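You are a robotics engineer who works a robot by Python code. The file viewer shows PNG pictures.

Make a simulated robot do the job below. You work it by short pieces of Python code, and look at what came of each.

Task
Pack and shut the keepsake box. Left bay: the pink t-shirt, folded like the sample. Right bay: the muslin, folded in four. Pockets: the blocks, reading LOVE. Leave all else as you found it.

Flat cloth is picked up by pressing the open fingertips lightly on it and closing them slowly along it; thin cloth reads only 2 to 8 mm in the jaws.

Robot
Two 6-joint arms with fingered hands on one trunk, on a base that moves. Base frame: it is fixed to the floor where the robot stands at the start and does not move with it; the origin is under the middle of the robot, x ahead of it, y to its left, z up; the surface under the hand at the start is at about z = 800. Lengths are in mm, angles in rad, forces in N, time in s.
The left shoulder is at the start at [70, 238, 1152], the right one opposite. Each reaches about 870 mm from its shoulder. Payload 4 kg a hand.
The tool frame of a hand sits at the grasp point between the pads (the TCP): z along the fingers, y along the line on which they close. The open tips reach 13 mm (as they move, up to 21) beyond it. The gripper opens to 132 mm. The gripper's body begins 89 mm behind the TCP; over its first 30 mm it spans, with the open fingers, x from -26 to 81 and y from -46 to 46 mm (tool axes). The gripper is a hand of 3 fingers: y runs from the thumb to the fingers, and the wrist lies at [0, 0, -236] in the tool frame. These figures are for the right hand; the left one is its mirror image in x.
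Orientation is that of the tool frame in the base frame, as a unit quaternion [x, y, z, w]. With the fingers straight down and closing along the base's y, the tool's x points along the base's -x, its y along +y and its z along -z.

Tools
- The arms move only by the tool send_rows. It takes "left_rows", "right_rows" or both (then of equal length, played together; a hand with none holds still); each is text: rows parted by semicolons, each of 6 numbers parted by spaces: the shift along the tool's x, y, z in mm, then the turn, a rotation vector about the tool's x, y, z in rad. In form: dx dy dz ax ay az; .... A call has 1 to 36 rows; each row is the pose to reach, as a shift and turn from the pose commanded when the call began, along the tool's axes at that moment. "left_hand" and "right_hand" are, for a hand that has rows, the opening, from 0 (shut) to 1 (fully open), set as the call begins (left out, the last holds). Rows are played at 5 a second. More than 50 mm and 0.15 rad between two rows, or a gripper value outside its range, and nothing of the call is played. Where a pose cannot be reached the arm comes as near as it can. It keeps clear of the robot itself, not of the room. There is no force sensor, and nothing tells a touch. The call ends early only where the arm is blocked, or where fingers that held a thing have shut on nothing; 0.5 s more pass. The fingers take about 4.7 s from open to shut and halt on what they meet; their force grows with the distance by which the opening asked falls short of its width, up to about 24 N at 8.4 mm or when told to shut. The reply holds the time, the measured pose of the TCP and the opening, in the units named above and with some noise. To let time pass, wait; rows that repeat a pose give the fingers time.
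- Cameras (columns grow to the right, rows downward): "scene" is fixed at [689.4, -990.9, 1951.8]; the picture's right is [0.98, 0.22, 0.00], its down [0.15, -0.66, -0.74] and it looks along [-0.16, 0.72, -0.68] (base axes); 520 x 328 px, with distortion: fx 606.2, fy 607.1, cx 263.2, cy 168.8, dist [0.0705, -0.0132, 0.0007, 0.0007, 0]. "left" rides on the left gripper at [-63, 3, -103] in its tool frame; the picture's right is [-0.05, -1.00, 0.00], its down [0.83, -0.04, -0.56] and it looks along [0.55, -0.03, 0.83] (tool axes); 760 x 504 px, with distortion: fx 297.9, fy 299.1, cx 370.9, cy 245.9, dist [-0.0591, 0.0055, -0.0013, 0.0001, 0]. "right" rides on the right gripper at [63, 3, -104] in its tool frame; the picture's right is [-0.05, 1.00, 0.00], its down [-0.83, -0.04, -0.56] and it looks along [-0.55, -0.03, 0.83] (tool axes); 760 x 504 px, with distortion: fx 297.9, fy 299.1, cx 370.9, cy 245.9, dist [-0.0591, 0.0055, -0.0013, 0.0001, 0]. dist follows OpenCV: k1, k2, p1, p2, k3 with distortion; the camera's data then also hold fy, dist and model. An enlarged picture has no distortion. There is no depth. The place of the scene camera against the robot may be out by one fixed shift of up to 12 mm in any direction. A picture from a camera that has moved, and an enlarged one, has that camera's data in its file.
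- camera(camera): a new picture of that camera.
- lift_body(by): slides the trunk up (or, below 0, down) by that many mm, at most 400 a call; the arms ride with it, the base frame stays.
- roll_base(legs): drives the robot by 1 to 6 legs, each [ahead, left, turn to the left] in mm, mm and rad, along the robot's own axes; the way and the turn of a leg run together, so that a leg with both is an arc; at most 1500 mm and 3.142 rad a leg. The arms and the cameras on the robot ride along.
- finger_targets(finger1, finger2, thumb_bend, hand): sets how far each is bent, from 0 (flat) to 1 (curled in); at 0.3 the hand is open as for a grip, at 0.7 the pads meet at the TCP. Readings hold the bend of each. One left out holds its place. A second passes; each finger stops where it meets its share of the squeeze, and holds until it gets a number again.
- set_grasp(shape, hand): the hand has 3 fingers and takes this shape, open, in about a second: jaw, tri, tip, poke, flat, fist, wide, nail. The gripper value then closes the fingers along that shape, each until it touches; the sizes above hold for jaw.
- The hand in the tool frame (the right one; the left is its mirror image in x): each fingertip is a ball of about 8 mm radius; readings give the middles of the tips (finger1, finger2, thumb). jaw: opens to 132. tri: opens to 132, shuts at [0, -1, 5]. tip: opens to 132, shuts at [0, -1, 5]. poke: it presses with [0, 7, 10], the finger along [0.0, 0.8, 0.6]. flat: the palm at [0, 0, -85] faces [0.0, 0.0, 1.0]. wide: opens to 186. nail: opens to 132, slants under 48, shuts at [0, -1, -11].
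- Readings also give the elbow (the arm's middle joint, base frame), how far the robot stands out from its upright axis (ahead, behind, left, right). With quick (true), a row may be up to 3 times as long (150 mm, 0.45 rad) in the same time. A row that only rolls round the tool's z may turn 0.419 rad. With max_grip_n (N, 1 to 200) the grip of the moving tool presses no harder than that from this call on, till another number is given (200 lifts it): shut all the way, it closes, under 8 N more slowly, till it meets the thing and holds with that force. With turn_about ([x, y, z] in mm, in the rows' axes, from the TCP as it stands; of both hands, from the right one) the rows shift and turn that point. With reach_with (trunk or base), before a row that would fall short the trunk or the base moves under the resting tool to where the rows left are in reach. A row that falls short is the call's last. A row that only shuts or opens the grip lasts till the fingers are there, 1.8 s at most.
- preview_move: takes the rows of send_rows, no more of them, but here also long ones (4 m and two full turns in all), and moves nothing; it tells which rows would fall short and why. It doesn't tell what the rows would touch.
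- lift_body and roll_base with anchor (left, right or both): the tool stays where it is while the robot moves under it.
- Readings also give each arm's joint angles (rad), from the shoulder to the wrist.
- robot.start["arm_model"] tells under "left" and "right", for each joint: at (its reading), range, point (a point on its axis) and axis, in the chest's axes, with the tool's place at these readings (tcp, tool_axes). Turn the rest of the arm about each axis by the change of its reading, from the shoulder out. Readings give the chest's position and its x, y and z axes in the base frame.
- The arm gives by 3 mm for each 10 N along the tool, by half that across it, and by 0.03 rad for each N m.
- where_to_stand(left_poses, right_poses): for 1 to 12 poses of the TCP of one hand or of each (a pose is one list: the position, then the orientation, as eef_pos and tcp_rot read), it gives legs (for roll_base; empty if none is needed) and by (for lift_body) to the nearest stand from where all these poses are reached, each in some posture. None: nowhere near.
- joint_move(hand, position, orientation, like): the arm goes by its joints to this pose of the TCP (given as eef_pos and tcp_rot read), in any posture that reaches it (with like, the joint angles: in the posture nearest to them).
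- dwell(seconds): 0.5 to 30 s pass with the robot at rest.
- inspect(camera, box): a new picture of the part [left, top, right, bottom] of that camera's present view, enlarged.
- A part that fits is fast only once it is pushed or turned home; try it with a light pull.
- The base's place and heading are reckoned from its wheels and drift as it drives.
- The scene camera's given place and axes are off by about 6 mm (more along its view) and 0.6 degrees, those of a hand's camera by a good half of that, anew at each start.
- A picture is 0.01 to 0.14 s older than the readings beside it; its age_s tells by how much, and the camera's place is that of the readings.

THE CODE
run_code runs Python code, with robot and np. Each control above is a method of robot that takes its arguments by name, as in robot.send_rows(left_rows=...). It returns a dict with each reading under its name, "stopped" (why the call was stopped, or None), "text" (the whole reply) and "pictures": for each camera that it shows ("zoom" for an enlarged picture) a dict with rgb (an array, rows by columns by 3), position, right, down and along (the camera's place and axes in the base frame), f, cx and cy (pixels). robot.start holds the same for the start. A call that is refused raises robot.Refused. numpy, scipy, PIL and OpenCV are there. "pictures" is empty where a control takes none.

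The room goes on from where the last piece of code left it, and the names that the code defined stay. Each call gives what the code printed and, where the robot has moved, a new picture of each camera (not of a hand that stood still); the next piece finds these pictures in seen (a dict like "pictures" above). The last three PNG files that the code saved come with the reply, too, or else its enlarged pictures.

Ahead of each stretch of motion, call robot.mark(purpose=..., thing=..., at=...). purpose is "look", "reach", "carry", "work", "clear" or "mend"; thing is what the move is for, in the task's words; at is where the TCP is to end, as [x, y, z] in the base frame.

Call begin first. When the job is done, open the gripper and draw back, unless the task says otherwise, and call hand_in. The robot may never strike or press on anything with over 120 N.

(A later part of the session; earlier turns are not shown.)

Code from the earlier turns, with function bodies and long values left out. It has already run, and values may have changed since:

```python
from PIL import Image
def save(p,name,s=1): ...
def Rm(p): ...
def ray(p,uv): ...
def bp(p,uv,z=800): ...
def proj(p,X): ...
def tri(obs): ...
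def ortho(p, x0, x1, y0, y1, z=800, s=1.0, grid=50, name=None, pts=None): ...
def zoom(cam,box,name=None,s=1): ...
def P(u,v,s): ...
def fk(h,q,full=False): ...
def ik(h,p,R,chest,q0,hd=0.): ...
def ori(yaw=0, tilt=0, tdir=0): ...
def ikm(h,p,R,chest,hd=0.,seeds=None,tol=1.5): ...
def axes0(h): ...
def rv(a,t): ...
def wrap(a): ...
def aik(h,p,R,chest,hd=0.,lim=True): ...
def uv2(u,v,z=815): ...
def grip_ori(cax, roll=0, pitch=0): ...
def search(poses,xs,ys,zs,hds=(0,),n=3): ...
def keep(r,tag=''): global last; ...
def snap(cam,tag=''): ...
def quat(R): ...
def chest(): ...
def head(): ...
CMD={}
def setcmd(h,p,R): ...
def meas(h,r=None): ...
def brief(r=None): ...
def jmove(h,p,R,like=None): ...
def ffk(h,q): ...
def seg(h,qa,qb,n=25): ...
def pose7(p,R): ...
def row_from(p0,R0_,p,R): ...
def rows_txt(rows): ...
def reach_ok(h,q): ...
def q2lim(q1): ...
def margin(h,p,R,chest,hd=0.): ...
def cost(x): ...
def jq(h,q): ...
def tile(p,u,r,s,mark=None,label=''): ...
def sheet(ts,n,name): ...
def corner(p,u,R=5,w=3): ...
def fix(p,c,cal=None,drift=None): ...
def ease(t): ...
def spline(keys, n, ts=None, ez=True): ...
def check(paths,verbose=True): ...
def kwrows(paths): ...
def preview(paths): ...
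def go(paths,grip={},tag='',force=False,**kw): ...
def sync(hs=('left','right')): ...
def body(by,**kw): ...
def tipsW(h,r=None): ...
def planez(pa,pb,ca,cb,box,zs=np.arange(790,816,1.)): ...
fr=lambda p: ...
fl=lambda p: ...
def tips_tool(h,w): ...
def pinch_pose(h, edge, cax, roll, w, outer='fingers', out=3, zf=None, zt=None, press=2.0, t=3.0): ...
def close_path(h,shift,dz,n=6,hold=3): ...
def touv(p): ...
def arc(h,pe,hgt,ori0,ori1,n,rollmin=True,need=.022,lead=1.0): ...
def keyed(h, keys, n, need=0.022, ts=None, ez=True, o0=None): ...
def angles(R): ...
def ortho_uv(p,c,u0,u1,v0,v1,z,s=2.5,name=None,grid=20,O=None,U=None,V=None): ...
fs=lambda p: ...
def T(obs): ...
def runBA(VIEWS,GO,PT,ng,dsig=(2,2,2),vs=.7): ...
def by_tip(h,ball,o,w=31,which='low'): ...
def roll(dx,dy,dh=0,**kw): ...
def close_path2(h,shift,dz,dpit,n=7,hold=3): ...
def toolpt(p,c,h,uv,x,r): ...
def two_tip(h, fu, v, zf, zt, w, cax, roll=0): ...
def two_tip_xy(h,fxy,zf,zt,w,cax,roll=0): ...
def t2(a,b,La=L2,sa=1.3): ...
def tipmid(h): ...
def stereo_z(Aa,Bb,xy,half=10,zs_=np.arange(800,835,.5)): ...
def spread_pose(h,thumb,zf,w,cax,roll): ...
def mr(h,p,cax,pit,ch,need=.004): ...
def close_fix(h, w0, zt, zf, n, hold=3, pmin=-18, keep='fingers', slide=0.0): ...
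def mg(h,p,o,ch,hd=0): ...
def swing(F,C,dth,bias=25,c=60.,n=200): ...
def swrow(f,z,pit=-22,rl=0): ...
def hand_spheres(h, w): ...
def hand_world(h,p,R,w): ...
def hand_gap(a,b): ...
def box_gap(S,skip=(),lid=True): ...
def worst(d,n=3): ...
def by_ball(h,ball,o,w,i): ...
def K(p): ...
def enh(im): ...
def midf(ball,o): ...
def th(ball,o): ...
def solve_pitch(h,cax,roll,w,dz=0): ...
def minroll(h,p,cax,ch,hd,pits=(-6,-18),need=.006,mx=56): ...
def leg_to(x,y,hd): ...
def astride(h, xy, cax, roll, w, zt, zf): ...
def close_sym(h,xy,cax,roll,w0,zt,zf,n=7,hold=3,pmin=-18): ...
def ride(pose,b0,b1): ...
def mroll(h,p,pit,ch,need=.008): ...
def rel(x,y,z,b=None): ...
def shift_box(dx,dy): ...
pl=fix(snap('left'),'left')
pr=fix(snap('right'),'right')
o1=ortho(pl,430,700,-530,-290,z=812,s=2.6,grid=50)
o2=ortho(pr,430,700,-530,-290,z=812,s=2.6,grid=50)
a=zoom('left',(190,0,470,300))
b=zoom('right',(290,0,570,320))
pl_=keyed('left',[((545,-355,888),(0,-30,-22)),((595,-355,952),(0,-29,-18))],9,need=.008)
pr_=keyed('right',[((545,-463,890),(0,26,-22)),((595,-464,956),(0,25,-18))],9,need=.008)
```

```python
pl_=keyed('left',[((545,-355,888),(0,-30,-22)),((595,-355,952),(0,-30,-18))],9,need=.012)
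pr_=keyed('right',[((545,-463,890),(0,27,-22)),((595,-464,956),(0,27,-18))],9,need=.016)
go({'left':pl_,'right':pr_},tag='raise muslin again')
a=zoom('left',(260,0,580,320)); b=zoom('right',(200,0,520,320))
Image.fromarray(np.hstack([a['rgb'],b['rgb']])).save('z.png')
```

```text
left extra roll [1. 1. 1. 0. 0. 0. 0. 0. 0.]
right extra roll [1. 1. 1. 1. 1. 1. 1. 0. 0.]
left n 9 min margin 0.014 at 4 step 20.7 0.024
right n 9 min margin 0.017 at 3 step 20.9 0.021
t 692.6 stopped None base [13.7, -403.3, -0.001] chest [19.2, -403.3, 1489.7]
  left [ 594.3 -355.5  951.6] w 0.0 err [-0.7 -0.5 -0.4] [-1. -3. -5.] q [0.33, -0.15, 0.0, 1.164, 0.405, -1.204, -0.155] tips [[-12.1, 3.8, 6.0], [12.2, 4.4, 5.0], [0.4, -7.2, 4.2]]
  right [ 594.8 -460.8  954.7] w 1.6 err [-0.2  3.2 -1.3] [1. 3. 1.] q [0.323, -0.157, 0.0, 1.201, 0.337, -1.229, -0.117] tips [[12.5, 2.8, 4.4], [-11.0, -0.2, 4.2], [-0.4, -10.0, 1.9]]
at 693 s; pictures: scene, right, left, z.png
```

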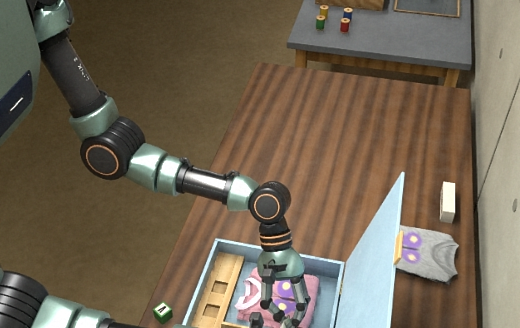

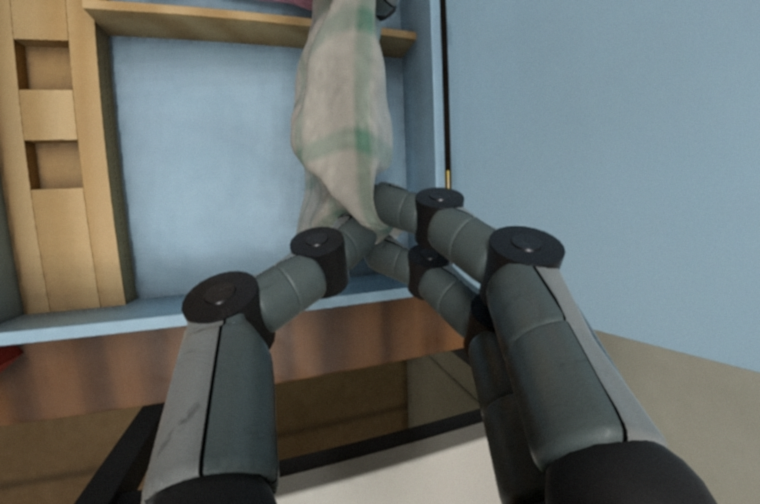

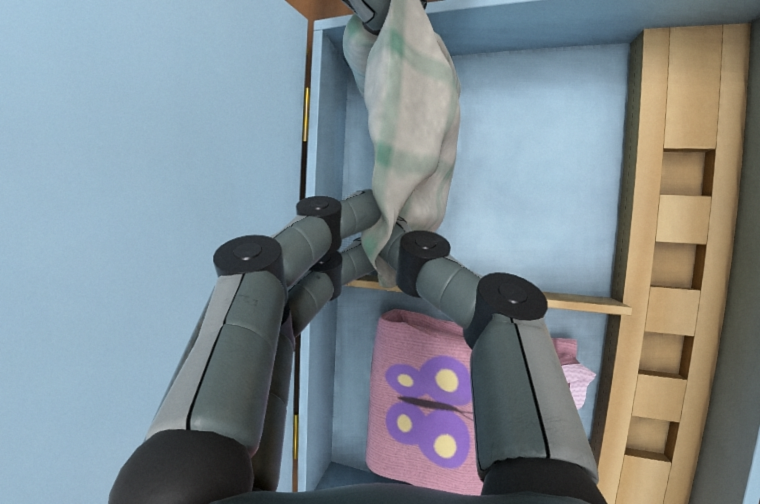

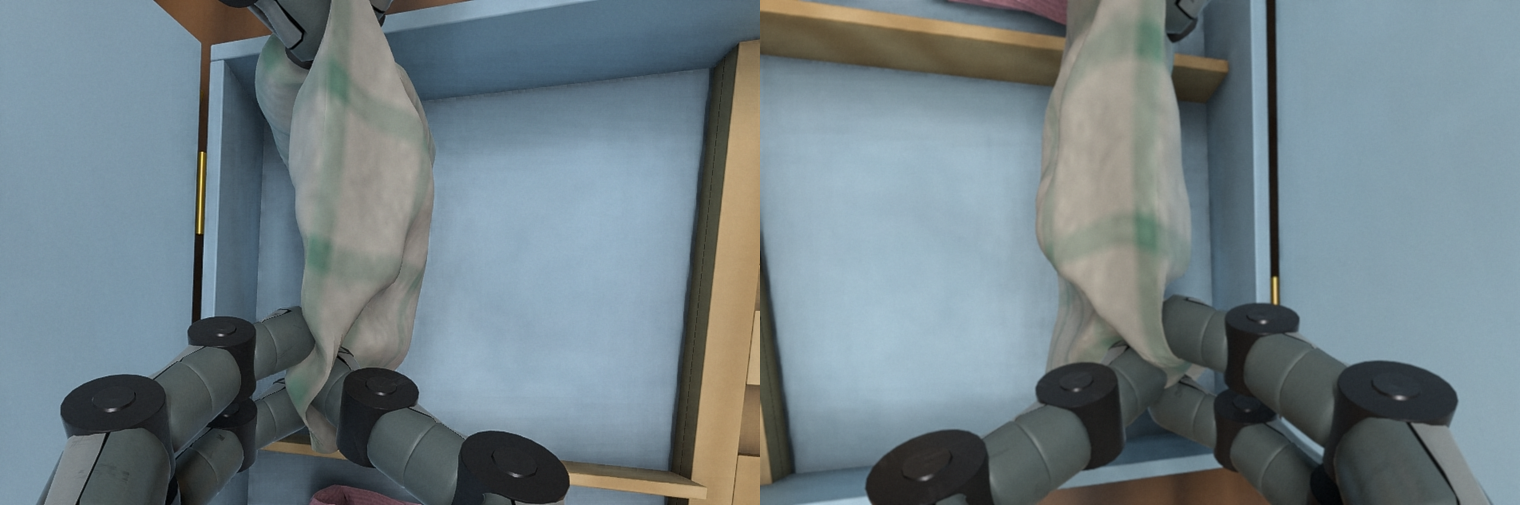

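```python
def mroll2(h,p,cax,pit,ch,need=.014):
    sg=1 if h=='right' else -1
    for k in range(0,56):
        if margin(h,np.array(p,float),grip_ori(sg*cax,sg*k,pit),np.array(ch,float),0)[0]>=need: return k
    return 99
for bx,cz in [(-10,1490),(-30,1490),(-50,1490),(-70,1490),(-70,1450),(-90,1450)]:
    ch=(bx+5,-408,cz)
    print(bx,cz,[(mroll2('left',(x,-355,z),cx,pit,ch),mroll2('right',(x,-463,z),cx,pit,ch)) for x,z,cx,pit in ((640,950,0,-25),(640,950,12,-32),(640,950,20,-36),(600,915,12,-32),(550,870,6,-30),(500,840,0,-26),(480,835,0,-26))])
```

```text
-10 1490 [(19, 18), (15, 14), (11, 10), (18, 18), (25, 24), (28, 28), (29, 28)]
-30 1490 [(13, 13), (11, 10), (7, 7), (15, 15), (22, 22), (27, 27), (28, 27)]
-50 1490 [(4, 3), (5, 5), (3, 2), (11, 11), (19, 18), (26, 25), (27, 27)]
-70 1490 [(99, 99), (99, 99), (0, 0), (6, 6), (15, 14), (22, 22), (25, 25)]
-70 1450 [(1, 0), (4, 4), (2, 1), (11, 11), (19, 19), (27, 27), (28, 28)]
-90 1450 [(99, 99), (0, 0), (0, 0), (6, 6), (16, 15), (24, 23), (26, 26)]
at 693 s; pictures: none, as the robot has not moved
```

```python
ch2=chest()+[-70,-4,0]
print([margin(h,*CMD[h],ch2,0)[0] for h in ('left','right')])
if min(margin(h,*CMD[h],ch2,0)[0] for h in ('left','right'))>.01:
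    roll(-70,-4,0,anchor='both')
    pl_=keyed('left',[((604,-355,955),(-5,-20,-25)),((618,-355,956),(-10,-9,-30))],8,need=.012)
    pr_=keyed('right',[((604,-463,957),(5,19,-25)),((618,-464,958),(10,9,-30))],8,need=.012)
    print([hand_gap(hand_world('left',*a_,0),hand_world('right',*b_,0)) for a_,b_ in zip(pl_,pr_)],angles(pl_[-1][1]),angles(pr_[-1][1]))
```

```text
[0.089, 0.112]
t 695.8 stopped None base [-52.6, -410.6, -0.003] chest [-50.6, -406.6, 1489.8]
  left [ 594.9 -355.1  951.8] w 0.0 err [0. 0. 0.] [0. 0. 0.] q [0.646, -0.115, 0.0, 0.674, 0.49, -1.037, -0.223] tips [[-12.1, 3.8, 6.0], [12.2, 4.4, 5.0], [0.4, -7.2, 4.2]]
  right [ 595.5 -460.2  955.6] w 1.6 err [0. 0. 0.] [0. 0. 0.] q [0.63, -0.133, 0.0, 0.731, 0.4, -1.063, -0.161] tips [[12.5, 2.8, 4.4], [-11.0, -0.2, 4.2], [-0.4, -10.0, 1.9]]
left extra roll [0. 0. 0. 0. 1. 1. 1. 1.]
right extra roll [0. 0. 0. 0. 0. 1. 1. 1.]
[48.5, 41.6, 33.0, 23.6, 14.5, 6.9, 1.2, -2.5] [-10. -10. -30.] [ 10.  10. -30.]
at 696 s; pictures: scene
```

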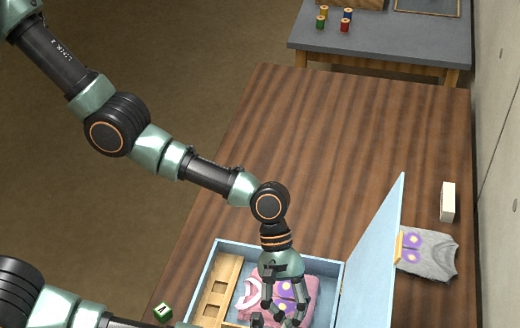

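```python
res=[]; ch=chest()
pL=np.array([634,-355,950.]); pR=np.array([634,-464,952.])
opts={}
for h,p,sg in (('left',pL,-1),('right',pR,1)):
    opts[h]=[]
    for cx in (0,10,20):
        for pit in (-16,-24,-32,-40):
            for r_ in (0,4,8,12,16,20):
                R=grip_ori(sg*cx,sg*r_,pit)
                if margin(h,p,R,ch,0)[0]>=.016: opts[h].append((cx,r_,pit,hand_world(h,p,R,0)))
print([len(v) for v in opts.values()])
for a_ in opts['left']:
    for b_ in opts['right']:
        cost=1.5*a_[1]+b_[1]+.25*(a_[0]+b_[0])
        if cost<45:
            g=hand_gap(a_[3],b_[3])
            if g>=9: res.append((cost,g,a_[:3],b_[:3]))
res.sort(); print(*res[:20],sep='\n')
```

```text
[22, 28]
(15.0, 10.3, (20, 4, -40), (0, 4, -24))
(19.0, 14.0, (20, 4, -40), (0, 8, -24))
(21.0, 12.6, (0, 8, -24), (20, 4, -40))
(21.0, 12.9, (20, 8, -40), (0, 4, -24))
(21.5, 13.5, (20, 4, -40), (10, 8, -24))
(23.0, 18.9, (20, 4, -40), (0, 12, -24))
(23.5, 11.3, (20, 8, -40), (10, 4, -24))
(24.0, 12.6, (20, 4, -32), (20, 8, -40))
(24.0, 14.5, (20, 4, -40), (20, 8, -32))
(24.0, 15.8, (20, 4, -40), (20, 8, -40))
(25.0, 16.3, (0, 8, -24), (20, 8, -40))
(25.0, 17.5, (20, 8, -40), (0, 8, -24))
(25.5, 9.9, (20, 12, -40), (10, 0, -24))
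(25.5, 10.4, (20, 4, -40), (10, 12, -40))
(25.5, 13.4, (20, 4, -40), (10, 12, -32))
(26.0, 13.1, (20, 8, -40), (20, 4, -32))
(26.0, 13.6, (20, 8, -32), (20, 4, -40))
(26.0, 15.6, (20, 8, -40), (20, 4, -40))
(27.0, 11.3, (20, 4, -32), (0, 16, -24))
(27.0, 13.8, (20, 4, -40), (0, 16, -32))
at 696 s; pictures: none, as the robot has not moved
```

```python
pl_=keyed('left',[((608,-355,954),(-9,-19,-28)),((628,-355,953),(-18,-7,-38))],8,need=.014)
pr_=keyed('right',[((608,-463,956),(5,20,-24)),((628,-464,955),(10,13,-30))],8,need=.014)
g=[hand_gap(hand_world('left',*a_,0),hand_world('right',*b_,0)) for a_,b_ in zip(pl_,pr_)]; print(g,angles(pl_[-1][1]),angles(pr_[-1][1]))
assert min(g)>9
go({'left':pl_,'right':pr_},tag='untwist')
a=zoom('left',(260,0,580,320)); b=zoom('right',(200,0,520,320))
Image.fromarray(np.hstack([a['rgb'],b['rgb']])).save('z.png')
```

```text
[48.6, 42.1, 34.9, 28.2, 22.9, 19.3, 17.1, 16.0] [-18.  -7. -38.] [ 10.  13. -30.]
left n 8 min margin 0.024 at 7 step 5.7 0.087
right n 8 min margin 0.064 at 7 step 5.6 0.053
t 698.0 stopped None base [-52.7, -410.5, -0.003] chest [-50.1, -406.7, 1489.8]
  left [ 627.7 -357.4  953.7] w 0.0 err [-0.3 -2.4  0.7] [-5.  7. -3.] q [0.524, -0.209, 0.0, 0.833, 0.155, -0.759, -0.389] tips [[-12.4, 5.1, 5.5], [12.2, 4.4, 5.0], [0.4, -7.2, 4.2]]
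  right [ 627.8 -462.   953.8] w 1.6 err [-0.2  2.  -1.2] [ 1.  2. -3.] q [0.62, -0.192, 0.0, 0.728, 0.159, -0.864, -0.234] tips [[12.5, 2.8, 4.4], [-11.0, -0.2, 4.2], [-0.4, -10.0, 1.9]]
at 699 s; pictures: scene, right, left, z.png
```

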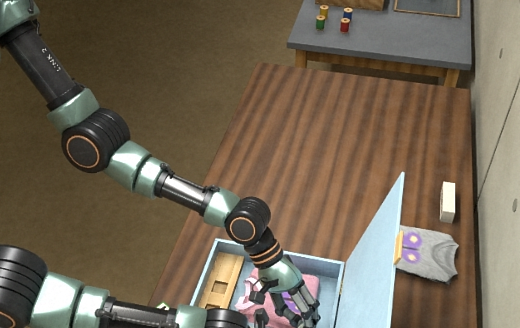

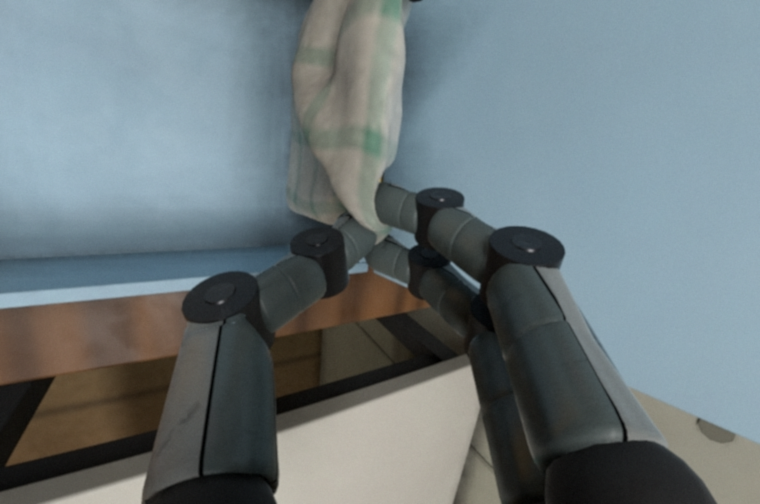

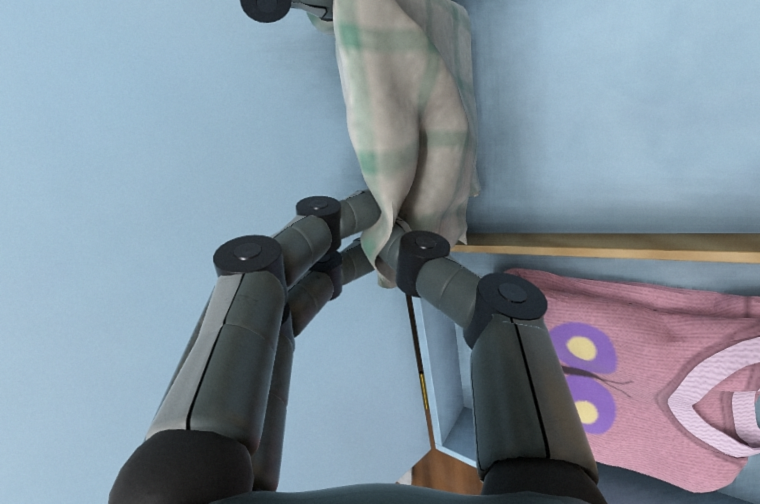

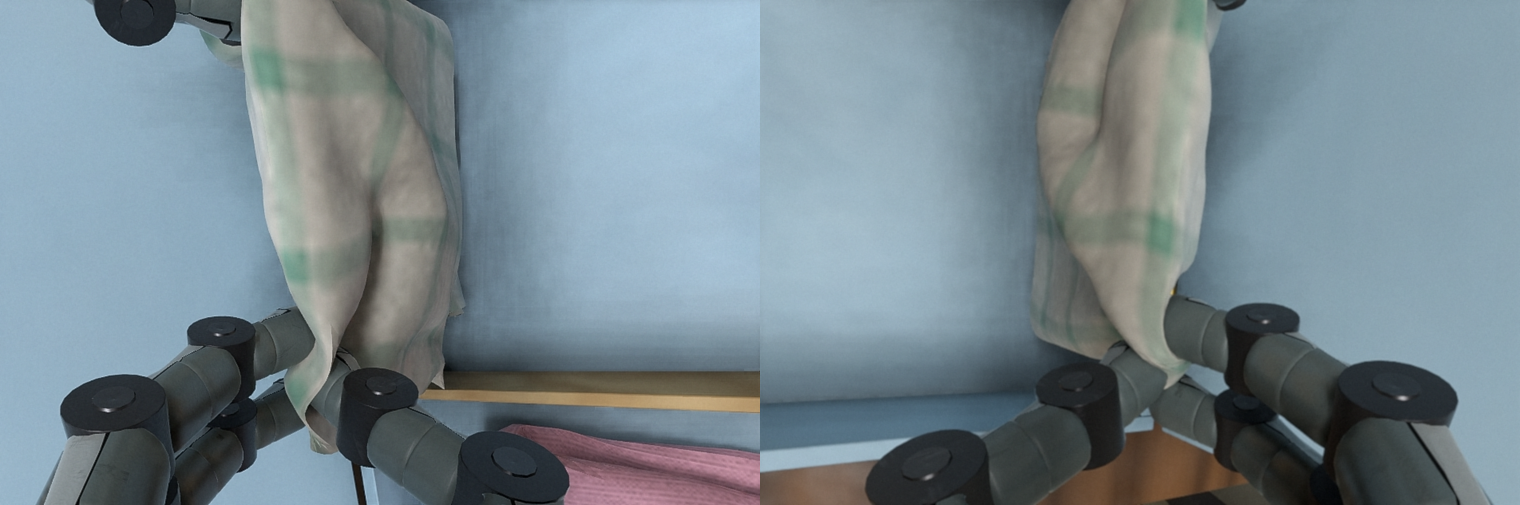

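```python
af=fix(a,'left'); bf=fix(b,'right')
print('fold corner',tri([(af,(450,25)),(bf,(274,330))]))
for z in (810,825,840,855): print(z,bp(af,(465,313),z),bp(af,(443,387),z),bp(af,(450,25),z),bp(bf,(274,330),z))
print('divider top',bp(af,(600,375),842),bp(af,(600,404),842),'wall foot',bp(bf,(100,395),807))
```

```text
fold corner (array([ 628.06, -476.49,  806.88]), [0.2269568542268765, 0.2269568542267221])
810 [ 632.52 -347.28  810.  ] [ 649.03 -305.88  810.  ] [ 626.82 -475.37  810.  ] [ 627.47 -475.88  810.  ]
825 [ 627.27 -349.83  825.  ] [ 642.73 -311.07  825.  ] [ 621.93 -469.77  825.  ] [ 623.54 -473.24  825.  ]
840 [ 622.02 -352.39  840.  ] [ 636.43 -316.26  840.  ] [ 617.05 -464.17  840.  ] [ 619.62 -470.6   840.  ]
855 [ 616.77 -354.94  855.  ] [ 630.13 -321.45  855.  ] [ 612.16 -458.57  855.  ] [ 615.69 -467.96  855.  ]
divider top [ 570.6  -322.97  842.  ] [ 570.77 -310.57  842.  ] wall foot [ 546.15 -508.4   807.  ]
at 699 s; pictures: none, as the robot has not moved
```

```python
ts=np.array([0,2.5,5,8,13,17])/17
pl_=keyed('left',[((634,-366,954),(-18,-9,-38)),((626,-367,936),(-17,-11,-38)),((600,-367,910),(-13,-15,-36)),((535,-366,860),(-5,-23,-30)),((492,-365,844),(0,-27,-27))],17,need=.016,ts=ts,ez=False)
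pr_=keyed('right',[((634,-473,955),(10,12,-30)),((626,-474,937),(10,12,-31)),((600,-474,911),(8,14,-31)),((535,-473,861),(3,18,-28)),((492,-472,846),(0,22,-26))],17,need=.016,ts=ts,ez=False)
print([hand_gap(hand_world('left',*a_,0),hand_world('right',*b_,0)) for a_,b_ in zip(pl_,pr_)])
for h,pa in (('left',pl_),('right',pr_)): print(angles(pa[-1][1]),min(min(box_gap(hand_world(h,*q,0)).values()) for q in pa),box_gap(hand_world(h,*pa[-1],16)))
print(preview({'left':pl_,'right':pr_}))
```

```text
left extra roll [0. 0. 0. 0. 0. 0. 0. 0. 0. 0. 0. 0. 0. 1. 1. 2. 2.]
right extra roll [0. 0. 0. 0. 0. 0. 0. 0. 0. 0. 1. 1. 1. 2. 2. 2. 2.]
[15.0, 14.8, 15.8, 16.4, 17.1, 17.9, 18.8, 19.9, 21.2, 22.8, 25.0, 27.7, 30.8, 34.4, 38.4, 41.9, 45.3]
[  0. -29. -27.] 21.0 {'left': 140.9, 'right': 121.1, 'front': 38.6, 'back': 145.2, 'div': 22.0, 'rail': 18.3, 'floor': 17.4, 'table': 23.1, 'lid': 146.5}
[  0.  24. -26.] 4.5 {'left': 333.8, 'right': 3.5, 'front': 38.7, 'back': 145.6, 'div': 136.5, 'rail': 21.0, 'floor': 19.5, 'table': 25.2, 'lid': 146.8}
True
at 699 s; pictures: scene
```

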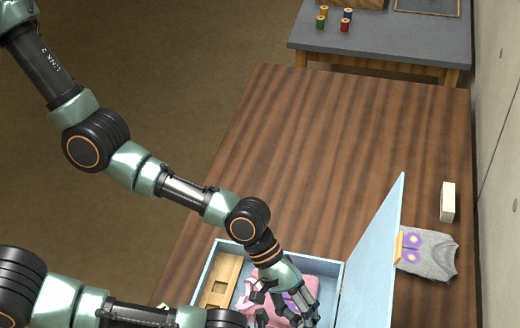

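```python
ts=np.array([0,2.5,5,8,13,16])/16
pl_=keyed('left',[((634,-366,954),(-18,-9,-38)),((626,-367,936),(-17,-11,-38)),((600,-367,910),(-13,-15,-36)),((535,-363,860),(-5,-23,-30)),((505,-361,846),(0,-27,-27))],16,need=.016,ts=ts,ez=False)
pr_=keyed('right',[((634,-473,955),(10,12,-30)),((626,-474,937),(10,12,-31)),((600,-474,911),(8,14,-31)),((535,-470,861),(3,19,-28)),((505,-468,848),(0,23,-26))],16,need=.016,ts=ts,ez=False)
for h,pa in (('left',pl_),('right',pr_)): print(angles(pa[-1][1]),min(min(box_gap(hand_world(h,*q,0)).values()) for q in pa))
robot.mark(purpose='carry',thing='muslin',at=pr_[-1][0].tolist())
go({'left':pl_,'right':pr_},tag='lay muslin 2')
pl=fix(snap('left'),'left'); pr=fix(snap('right'),'right')
o1=ortho(pl,430,700,-530,-290,z=812,s=2.6,grid=50); o2=ortho(pr,430,700,-530,-290,z=812,s=2.6,grid=50)
Image.fromarray(np.hstack([o1,o2])).save('o.png')
a=zoom('left',(190,0,470,300)); b=zoom('right',(290,0,570,320))
Image.fromarray(np.hstack([a['rgb'],b['rgb']])).save('z.png')
```

```text
right extra roll [0. 0. 0. 0. 0. 0. 0. 0. 0. 0. 0. 1. 1. 1. 1. 1.]
[  0. -27. -27.] 22.0
[  0.  24. -26.] 8.8
left n 16 min margin 0.023 at 15 step 18.0 0.036
right n 16 min margin 0.02 at 15 step 18.0 0.026
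t 702.5 stopped None base [-52.7, -410.5, -0.003] chest [-52.1, -406.8, 1489.8]
  left [ 504.4 -362.2  846.4] w 0.0 err [-0.6 -1.2  0.4] [-0.  0.  0.] q [0.297, -0.154, 0.0, 0.827, 0.497, -0.724, -0.415] tips [[-12.4, 5.1, 5.5], [12.2, 4.4, 5.0], [0.4, -7.2, 4.2]]
  right [ 504.4 -467.2  848.3] w 1.6 err [-0.6  0.8  0.3] [ 0. -3. -4.] q [0.274, -0.15, 0.0, 0.89, 0.398, -0.756, -0.323] tips [[12.5, 2.8, 4.4], [-11.0, -0.2, 4.2], [-0.4, -10.0, 1.9]]
at 703 s; pictures: scene, right, left, o.png, z.png
```

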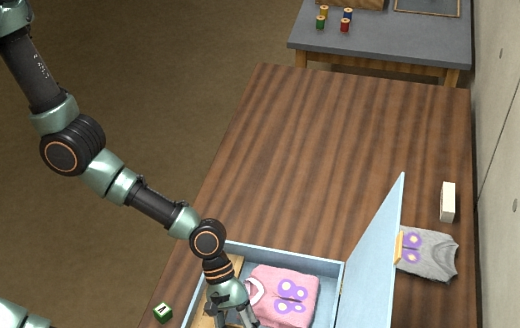

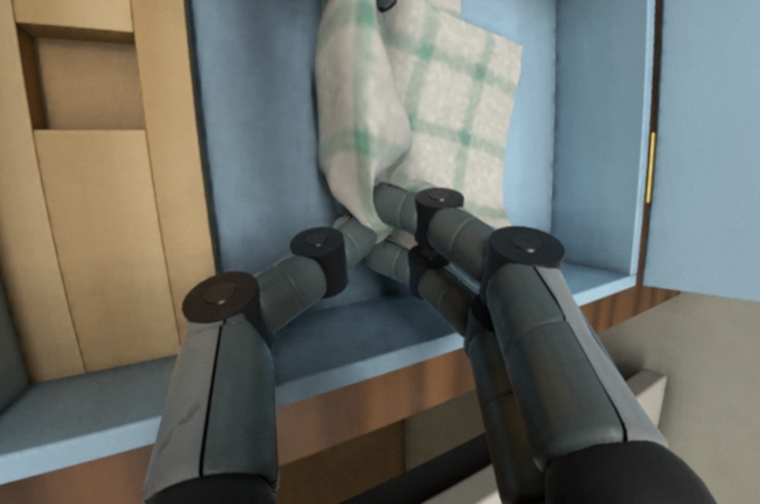

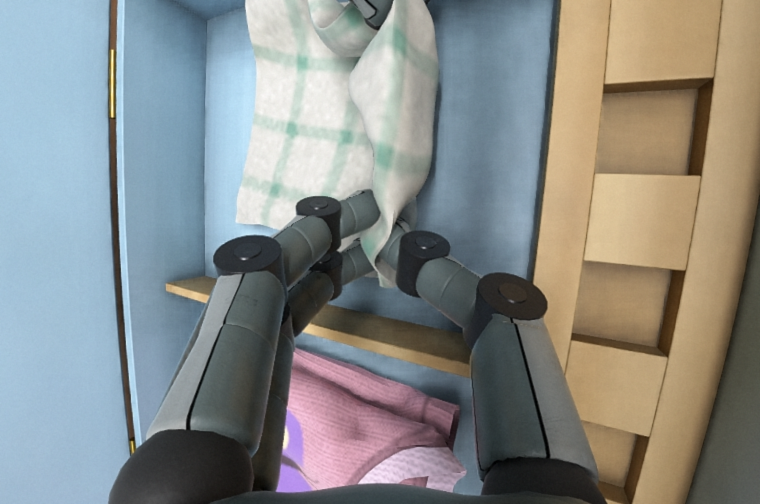

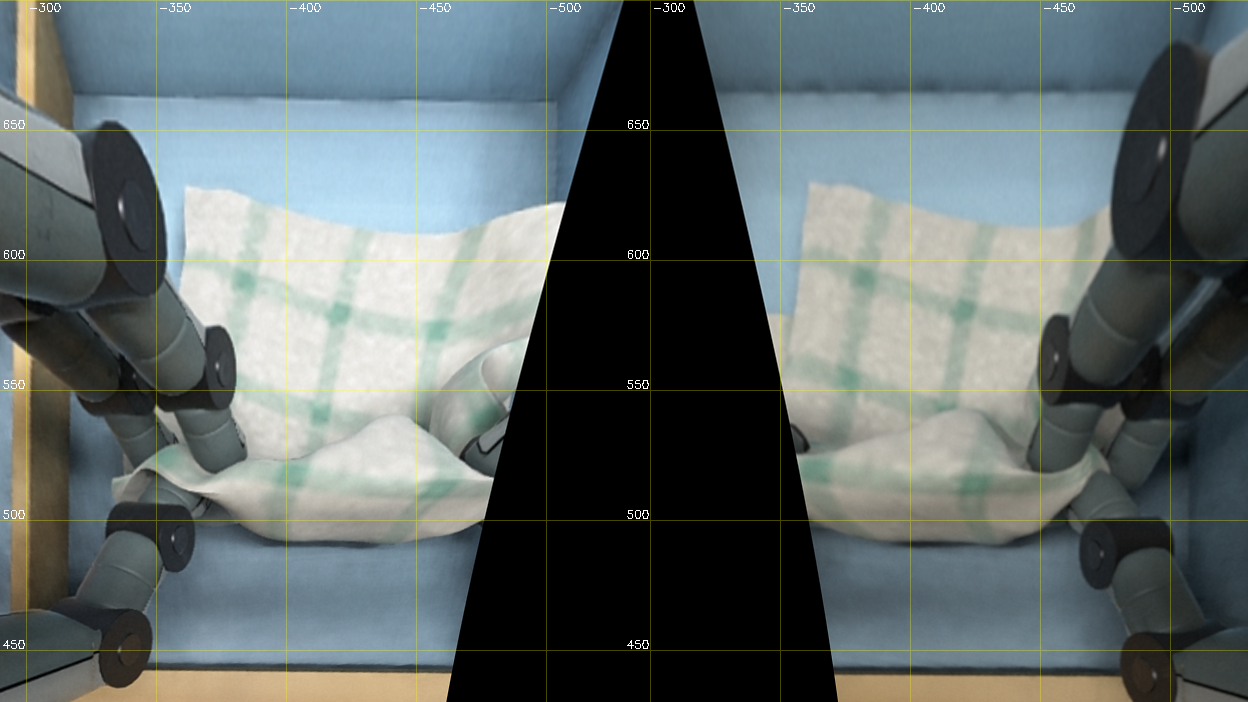

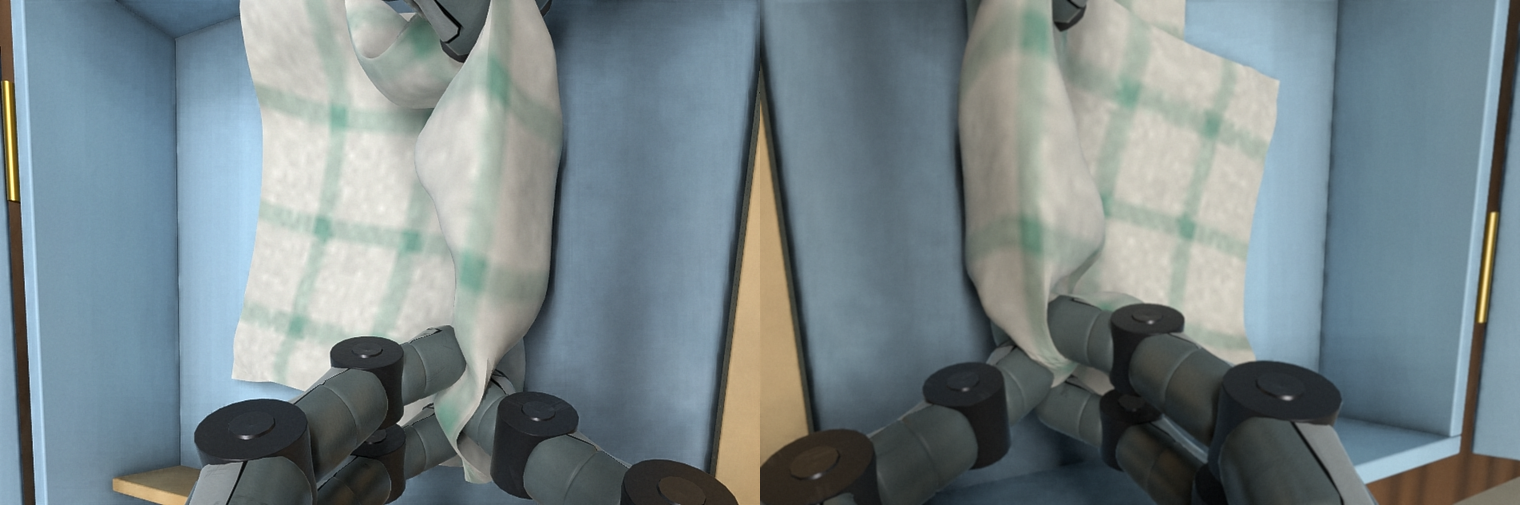

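```python
ch=chest()
for x,zl,zr,pit in ((474,828,834,-14),(474,826,830,-8),(470,828,832,-5),(476,824,828,-12)):
    rl=mroll2('left',(x,-358,zl),0,pit,ch); rr=mroll2('right',(x,-464,zr),0,pit,ch)
    for w in (0,16):
        gl=box_gap(hand_world('left',np.array([x,-358,zl]),grip_ori(0,-rl,pit),w)); gr=box_gap(hand_world('right',np.array([x,-464,zr]),grip_ori(0,rr,pit),w))
        print(x,zl,zr,pit,w,rl,rr,{k:gl[k] for k in ('div','rail','front','floor')},{k:gr[k] for k in ('right','rail','front','floor')})
```

```text
474 828 834 -14 0 23 22 {'div': 13.4, 'rail': 8.2, 'front': 30.8, 'floor': 5.6} {'right': 8.3, 'rail': 12.9, 'front': 31.0, 'floor': 11.7}
474 828 834 -14 16 23 22 {'div': 14.1, 'rail': 2.1, 'front': 26.4, 'floor': 4.6} {'right': 8.7, 'rail': 5.8, 'front': 26.3, 'floor': 10.6}
474 826 830 -8 0 18 17 {'div': 14.0, 'rail': 9.4, 'front': 34.5, 'floor': 3.4} {'right': 9.3, 'rail': 11.8, 'front': 34.6, 'floor': 7.5}
474 826 830 -8 16 18 17 {'div': 14.3, 'rail': 2.7, 'front': 29.7, 'floor': 4.2} {'right': 9.5, 'rail': 4.5, 'front': 29.8, 'floor': 8.2}
470 828 832 -5 0 17 16 {'div': 14.7, 'rail': 7.7, 'front': 32.8, 'floor': 5.1} {'right': 10.1, 'rail': 9.7, 'front': 33.4, 'floor': 9.2}
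470 828 832 -5 16 17 16 {'div': 14.9, 'rail': 0.7, 'front': 28.0, 'floor': 5.7} {'right': 10.3, 'rail': 2.4, 'front': 28.6, 'floor': 9.9}
476 824 828 -12 0 21 20 {'div': 12.5, 'rail': 6.7, 'front': 34.0, 'floor': 1.5} {'right': 7.1, 'rail': 10.3, 'front': 34.0, 'floor': 5.7}
476 824 828 -12 16 21 20 {'div': 13.0, 'rail': 2.1, 'front': 29.4, 'floor': 1.1} {'right': 7.4, 'rail': 4.2, 'front': 29.3, 'floor': 5.1}
at 703 s; pictures: none, as the robot has not moved
```

```python
pl_=keyed('left',[((490,-359.5,834),(0,-24,-19)),((478,-358,826),(0,-21,-12))],7,need=.014)
pr_=keyed('right',[((490,-466,838),(0,22,-19)),((478,-464.5,830),(0,20,-12))],7,need=.014)
for h,pa in (('left',pl_),('right',pr_)): print(angles(pa[-1][1]),min(min(box_gap(hand_world(h,*q,0)).values()) for q in pa))
print([hand_gap(hand_world('left',*a_,0),hand_world('right',*b_,0)) for a_,b_ in zip(pl_,pr_)])
go({'left':pl_,'right':pr_},tag='pull muslin')
pl=fix(snap('left'),'left'); pr=fix(snap('right'),'right')
o1=ortho(pl,430,700,-530,-290,z=812,s=2.6,grid=50); o2=ortho(pr,430,700,-530,-290,z=812,s=2.6,grid=50)
Image.fromarray(np.hstack([o1,o2])).save('o.png')
```

```text
[  0. -21. -12.] 3.5
[  0.  20. -12.] 7.2
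[39.2, 36.2, 32.4, 28.2, 24.1, 20.7, 18.6]
left n 7 min margin 0.021 at 3 step 6.4 0.054
right n 7 min margin 0.015 at 3 step 6.2 0.048
t 704.5 stopped None base [-52.7, -410.6, -0.003] chest [-51.5, -407.0, 1489.8]
  left [ 479.  -359.   827.7] w 0.0 err [ 1.  -1.   1.7] [-1. -3. -3.] q [0.396, -0.182, 0.0, 0.703, 0.244, -0.89, -0.126] tips [[-12.4, 5.1, 5.5], [12.2, 4.4, 5.0], [0.4, -7.2, 4.2]]
  right [ 477.5 -463.8  829.9] w 1.6 err [-0.5  0.7 -0.1] [ 3. -3. -1.] q [0.37, -0.176, 0.0, 0.757, 0.223, -0.918, -0.108] tips [[12.5, 2.8, 4.4], [-11.0, -0.2, 4.2], [-0.4, -10.0, 1.9]]
at 704 s; pictures: scene, right, left, o.png
```

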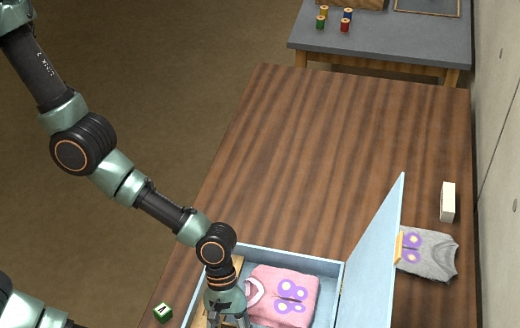

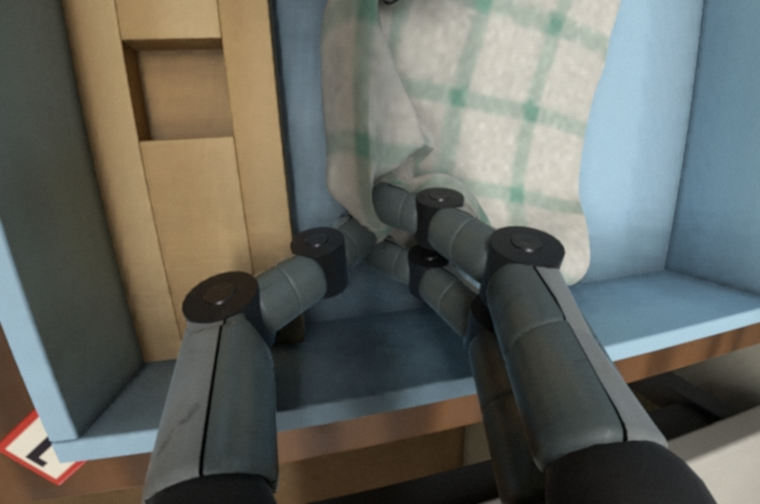

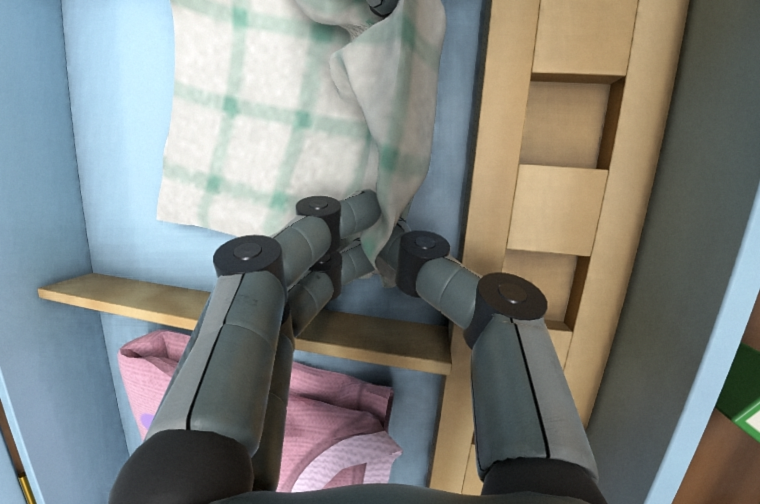

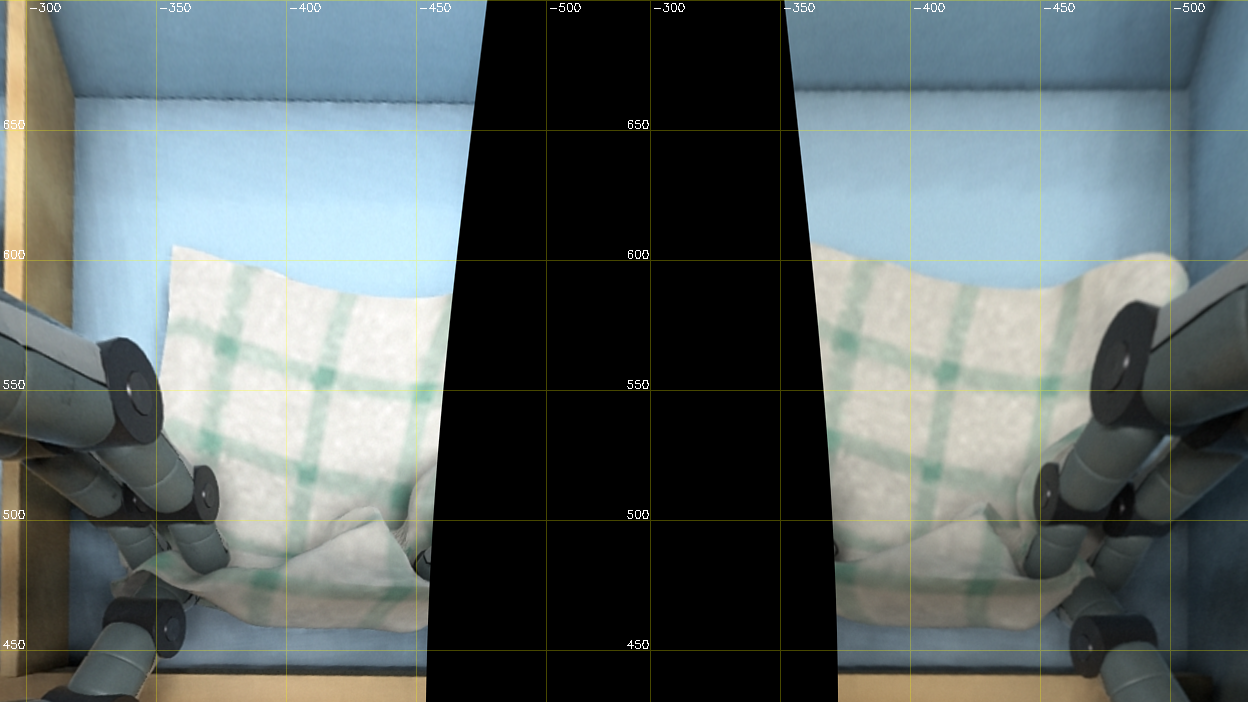

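```python
ch=chest()
for x in (645,652,660):
    for pit in (-30,-36,-42):
        pL=np.array([x,-364,936.]); pR=np.array([x,-469,950.])
        RL=grip_ori(-14,-10,pit-4); RR=grip_ori(10,13,pit)
        print(x,pit,margin('left',pL,RL,ch,0)[0],margin('right',pR,RR,ch,0)[0],hand_gap(hand_world('left',pL,RL,0),hand_world('right',pR,RR,0)),box_gap(hand_world('left',pL,RL,0))['lid'],box_gap(hand_world('right',pR,RR,0))['lid'])
for z,pit in ((846,-35),(846,-42),(852,-48),(860,-55)):
    for cx in (0,-10):
        pL=np.array([572,-362,z-4.]); pR=np.array([572,-467,z+4.])
        rl=mroll2('left',pL,cx,pit,ch); rr=mroll2('right',pR,cx,pit,ch)
        gl=box_gap(hand_world('left',pL,grip_ori(-cx,-rl,pit),16)); gr=box_gap(hand_world('right',pR,grip_ori(cx,rr,pit),16))
        print(z,pit,cx,rl,rr,{k:gl[k] for k in ('div','rail','floor')},{k:gr[k] for k in ('right','rail','floor')})
```

```text
645 -30 -0.039 0.027 11.1 23.0 26.8
645 -36 0.043 0.08 15.1 23.3 27.0
645 -42 0.054 0.071 18.8 23.6 27.2
652 -30 -1 -1 11.1 16.3 20.1
652 -36 -0.002 0.052 15.1 16.5 20.2
652 -42 0.034 0.084 18.8 16.8 20.4
660 -30 -1 -1 11.1 8.5 12.4
660 -36 -1 0.004 15.1 8.8 12.5
660 -42 -1 0.053 18.8 9.1 12.7
846 -35 0 99 13 {'div': -10.9, 'rail': 77.7, 'floor': -52.0} {'right': 16.4, 'rail': 64.4, 'floor': 21.2}
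846 -35 -10 99 20 {'div': -12.0, 'rail': 37.3, 'floor': -52.0} {'right': 12.8, 'rail': 63.0, 'floor': 21.3}
846 -42 0 99 15 {'div': -10.9, 'rail': 83.2, 'floor': -52.0} {'right': 12.2, 'rail': 60.0, 'floor': 19.8}
846 -42 -10 99 22 {'div': -12.0, 'rail': 42.6, 'floor': -52.0} {'right': 13.7, 'rail': 58.6, 'floor': 20.0}
852 -48 0 99 17 {'div': -10.9, 'rail': 87.7, 'floor': -52.0} {'right': 9.5, 'rail': 59.4, 'floor': 24.9}
852 -48 -10 99 24 {'div': -12.0, 'rail': 47.1, 'floor': -52.0} {'right': 13.5, 'rail': 57.5, 'floor': 25.0}
860 -55 0 99 18 {'div': -10.9, 'rail': 91.5, 'floor': -44.7} {'right': 7.9, 'rail': 58.8, 'floor': 31.9}
860 -55 -10 99 26 {'div': -12.0, 'rail': 52.2, 'floor': -44.7} {'right': 10.6, 'rail': 56.7, 'floor': 32.0}
at 704 s; pictures: none, as the robot has not moved
```

```python
robot.mark(purpose='mend',thing='muslin',at=[658,-469,950])
pl_=keyed('left',[((505,-359,862),(-2,-24,-18)),((550,-361,910),(-8,-21,-26)),((598,-363,938),(-13,-16,-34))],11,need=.016)
pr_=keyed('right',[((505,-465,868),(2,23,-18)),((550,-467,920),(6,20,-25)),((598,-468.5,952),(9,17,-30))],11,need=.016)
for h,pa in (('left',pl_),('right',pr_)): print(angles(pa[-1][1]),min(min(box_gap(hand_world(h,*q,0)).values()) for q in pa))
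print([hand_gap(hand_world('left',*a_,0),hand_world('right',*b_,0)) for a_,b_ in zip(pl_,pr_)])
go({'left':pl_,'right':pr_},tag='raise muslin 3')
OFF={h:CMD[h][0]-meas(h)[0] for h in ('left','right')}
roll(35,0,0)
pl=fix(snap('left'),'left'); pr=fix(snap('right'),'right')
print(bp(pl,(600,250),807),OFF)
```

```text
[-13. -16. -34.] 10.4
[  9.  17. -30.] 9.1
[22.5, 27.5, 32.2, 34.1, 33.7, 32.2, 31.2, 30.3, 29.5, 29.0, 28.7]
left n 11 min margin 0.023 at 0 step 20.7 0.055
right n 11 min margin 0.019 at 5 step 21.4 0.044
t 707.1 stopped None base [-52.7, -410.5, -0.003] chest [-50.1, -406.8, 1489.7]
  left [ 597.9 -364.8  938.6] w 0.0 err [-0.1 -1.8  0.6] [-5.  2. -5.] q [0.48, -0.188, 0.0, 0.867, 0.293, -0.846, -0.412] tips [[-12.4, 5.1, 5.5], [12.2, 4.4, 5.0], [0.4, -7.2, 4.2]]
  right [ 598.  -467.5  950.6] w 1.6 err [-0.   1.  -1.4] [-0.  1. -4.] q [0.482, -0.173, 0.0, 0.935, 0.243, -0.951, -0.284] tips [[12.5, 2.8, 4.4], [-11.0, -0.2, 4.2], [-0.4, -10.0, 1.9]]
t 709.0 stopped None base [-20.3, -405.4, 0.003] chest [-11.4, -406.9, 1489.7]
  left [ 636.  -364.7  937.2] w 0.0 err [0. 0. 0.] [0. 0. 0.] q [0.482, -0.187, 0.0, 0.864, 0.295, -0.846, -0.412] tips [[-12.4, 5.1, 5.5], [12.2, 4.4, 5.0], [0.4, -7.2, 4.2]]
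  right [ 635.5 -467.4  949.7] w 1.6 err [0. 0. 0.] [0. 0. 0.] q [0.48, -0.175, 0.0, 0.939, 0.241, -0.951, -0.283] tips [[12.5, 2.8, 4.4], [-11.0, -0.2, 4.2], [-0.4, -10.0, 1.9]]
[ 545.35 -326.34  807.  ] {'left': array([ 0.1,  1.8, -0.6]), 'right': array([ 0. , -1. ,  1.4])}
at 710 s; pictures: scene, right, left
```

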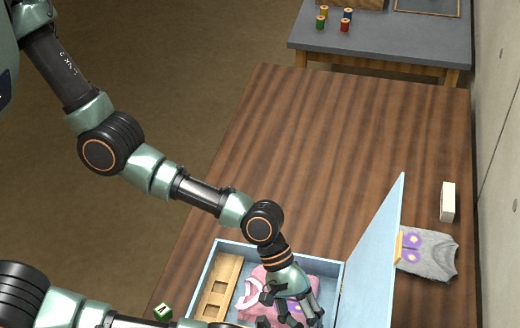

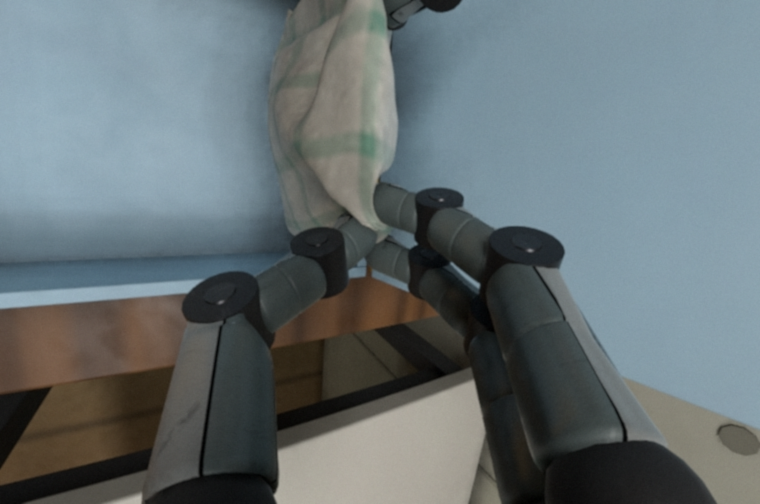

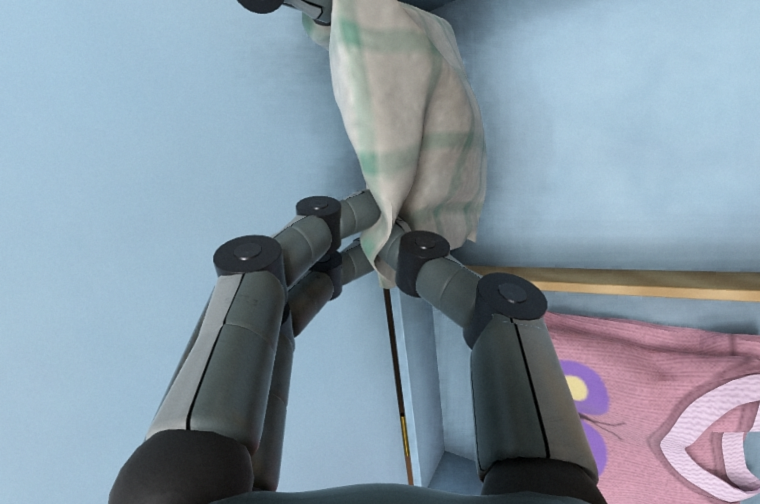

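```python
a=zoom('left',(380,0,540,280)); b=zoom('right',(220,0,380,280))
Image.fromarray(np.hstack([enh(a['rgb']),enh(b['rgb'])])).save('z.png')
af=fix(a,'left'); bf=fix(b,'right')
for z in (808,820,832): print(z,[bp(pl,uv,z).round() for uv in ((475,243),(486,160),(450,25))],[bp(pr,uv,z).round() for uv in ((288,10),(270,105),(290,235))])
```

```text
808 [array([ 627., -333.,  808.]), array([ 614., -395.,  808.]), array([ 630., -493.,  808.])] [array([ 626., -330.,  808.]), array([ 615., -398.,  808.]), array([ 633., -496.,  808.])]
820 [array([ 624., -336.,  820.]), array([ 611., -394.,  820.]), array([ 627., -487.,  820.])] [array([ 623., -336.,  820.]), array([ 613., -400.,  820.]), array([ 629., -494.,  820.])]
832 [array([ 620., -338.,  832.]), array([ 609., -394.,  832.]), array([ 623., -481.,  832.])] [array([ 620., -342.,  832.]), array([ 610., -402.,  832.]), array([ 626., -491.,  832.])]
at 710 s; pictures: z.png
```

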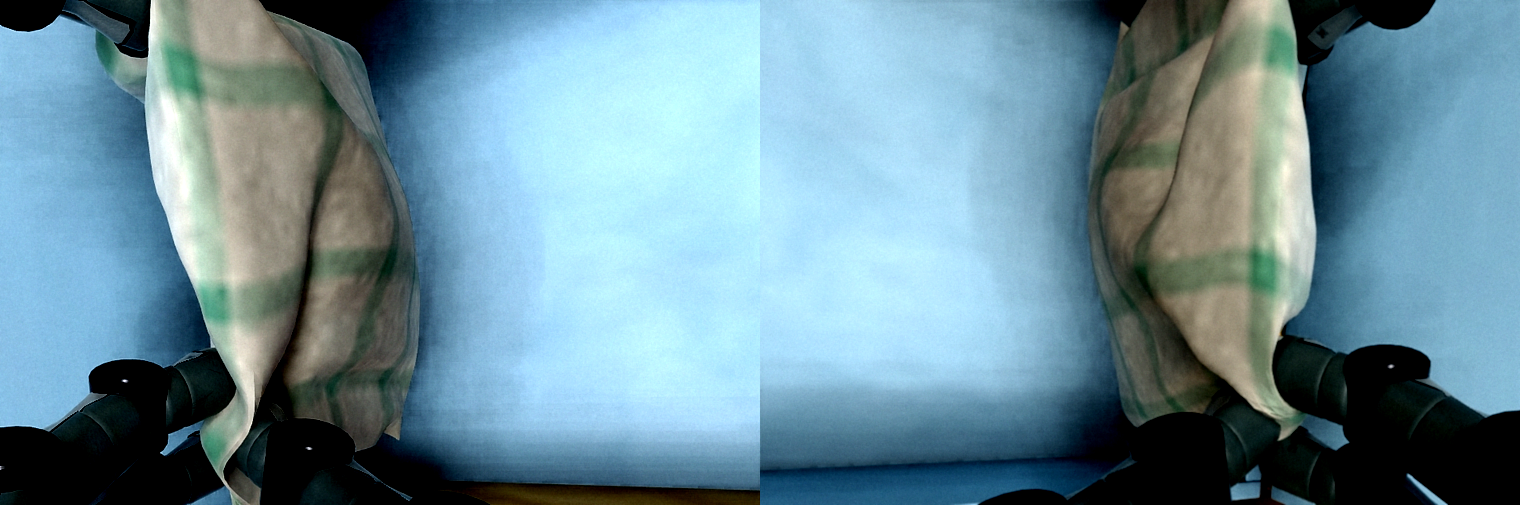

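```python
ts=np.array([0,3,5.5,8,12,17])/17
pl_=keyed('left',[((650,-364,944),(-13,-14,-39)),((660,-364,942),(-13,-13,-42)),((648,-364,924),(-12,-14,-42)),((615,-363,884),(-7,-19,-42)),((577,-362,845),(0,-24,-42))],17,need=.016,ts=ts,ez=False)
pr_=keyed('right',[((650,-467,956),(9,15,-35)),((660,-467,955),(9,14,-38)),((648,-467,935),(8,15,-39)),((615,-466.5,892),(5,19,-40)),((577,-465.5,850),(0,22,-40))],17,need=.016,ts=ts,ez=False)
for h,pa in (('left',pl_),('right',pr_)): print(angles(pa[-1][1]),[min(box_gap(hand_world(h,*q,0)).values()) for q in pa],box_gap(hand_world(h,*pa[-1],16)))
print([hand_gap(hand_world('left',*a_,0),hand_world('right',*b_,0)) for a_,b_ in zip(pl_,pr_)])
print(preview({'left':pl_,'right':pr_}))
```

```text
left extra roll [0. 1. 1. 1. 1. 0. 0. 0. 0. 0. 0. 0. 0. 0. 1. 1. 1.]
right extra roll [0. 0. 0. 0. 0. 0. 0. 0. 0. 0. 0. 0. 0. 0. 1. 1. 1.]
[  0. -25. -42.] [27.7, 24.0, 20.0, 15.2, 11.0, 10.5, 13.3, 17.1, 21.4, 26.9, 32.8, 38.4, 34.9, 28.3, 22.8, 18.8, 16.0] {'left': 139.7, 'right': 124.1, 'front': 75.4, 'back': 67.1, 'div': 14.7, 'rail': 63.2, 'floor': 15.0, 'table': 20.7, 'lid': 69.2}
[ -0.  23. -40.] [31.6, 27.6, 23.6, 18.7, 14.6, 14.2, 16.8, 20.3, 24.4, 29.6, 35.3, 28.9, 21.3, 15.3, 11.5, 8.7, 6.1] {'left': 322.2, 'right': 5.4, 'front': 94.1, 'back': 67.2, 'div': 130.8, 'rail': 66.1, 'floor': 20.4, 'table': 26.1, 'lid': 69.2}
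[24.5, 23.5, 22.8, 21.2, 20.1, 19.6, 19.5, 19.7, 20.9, 23.0, 25.4, 27.1, 28.4, 29.3, 30.3, 30.9, 31.3]
True
at 710 s; pictures: scene
```

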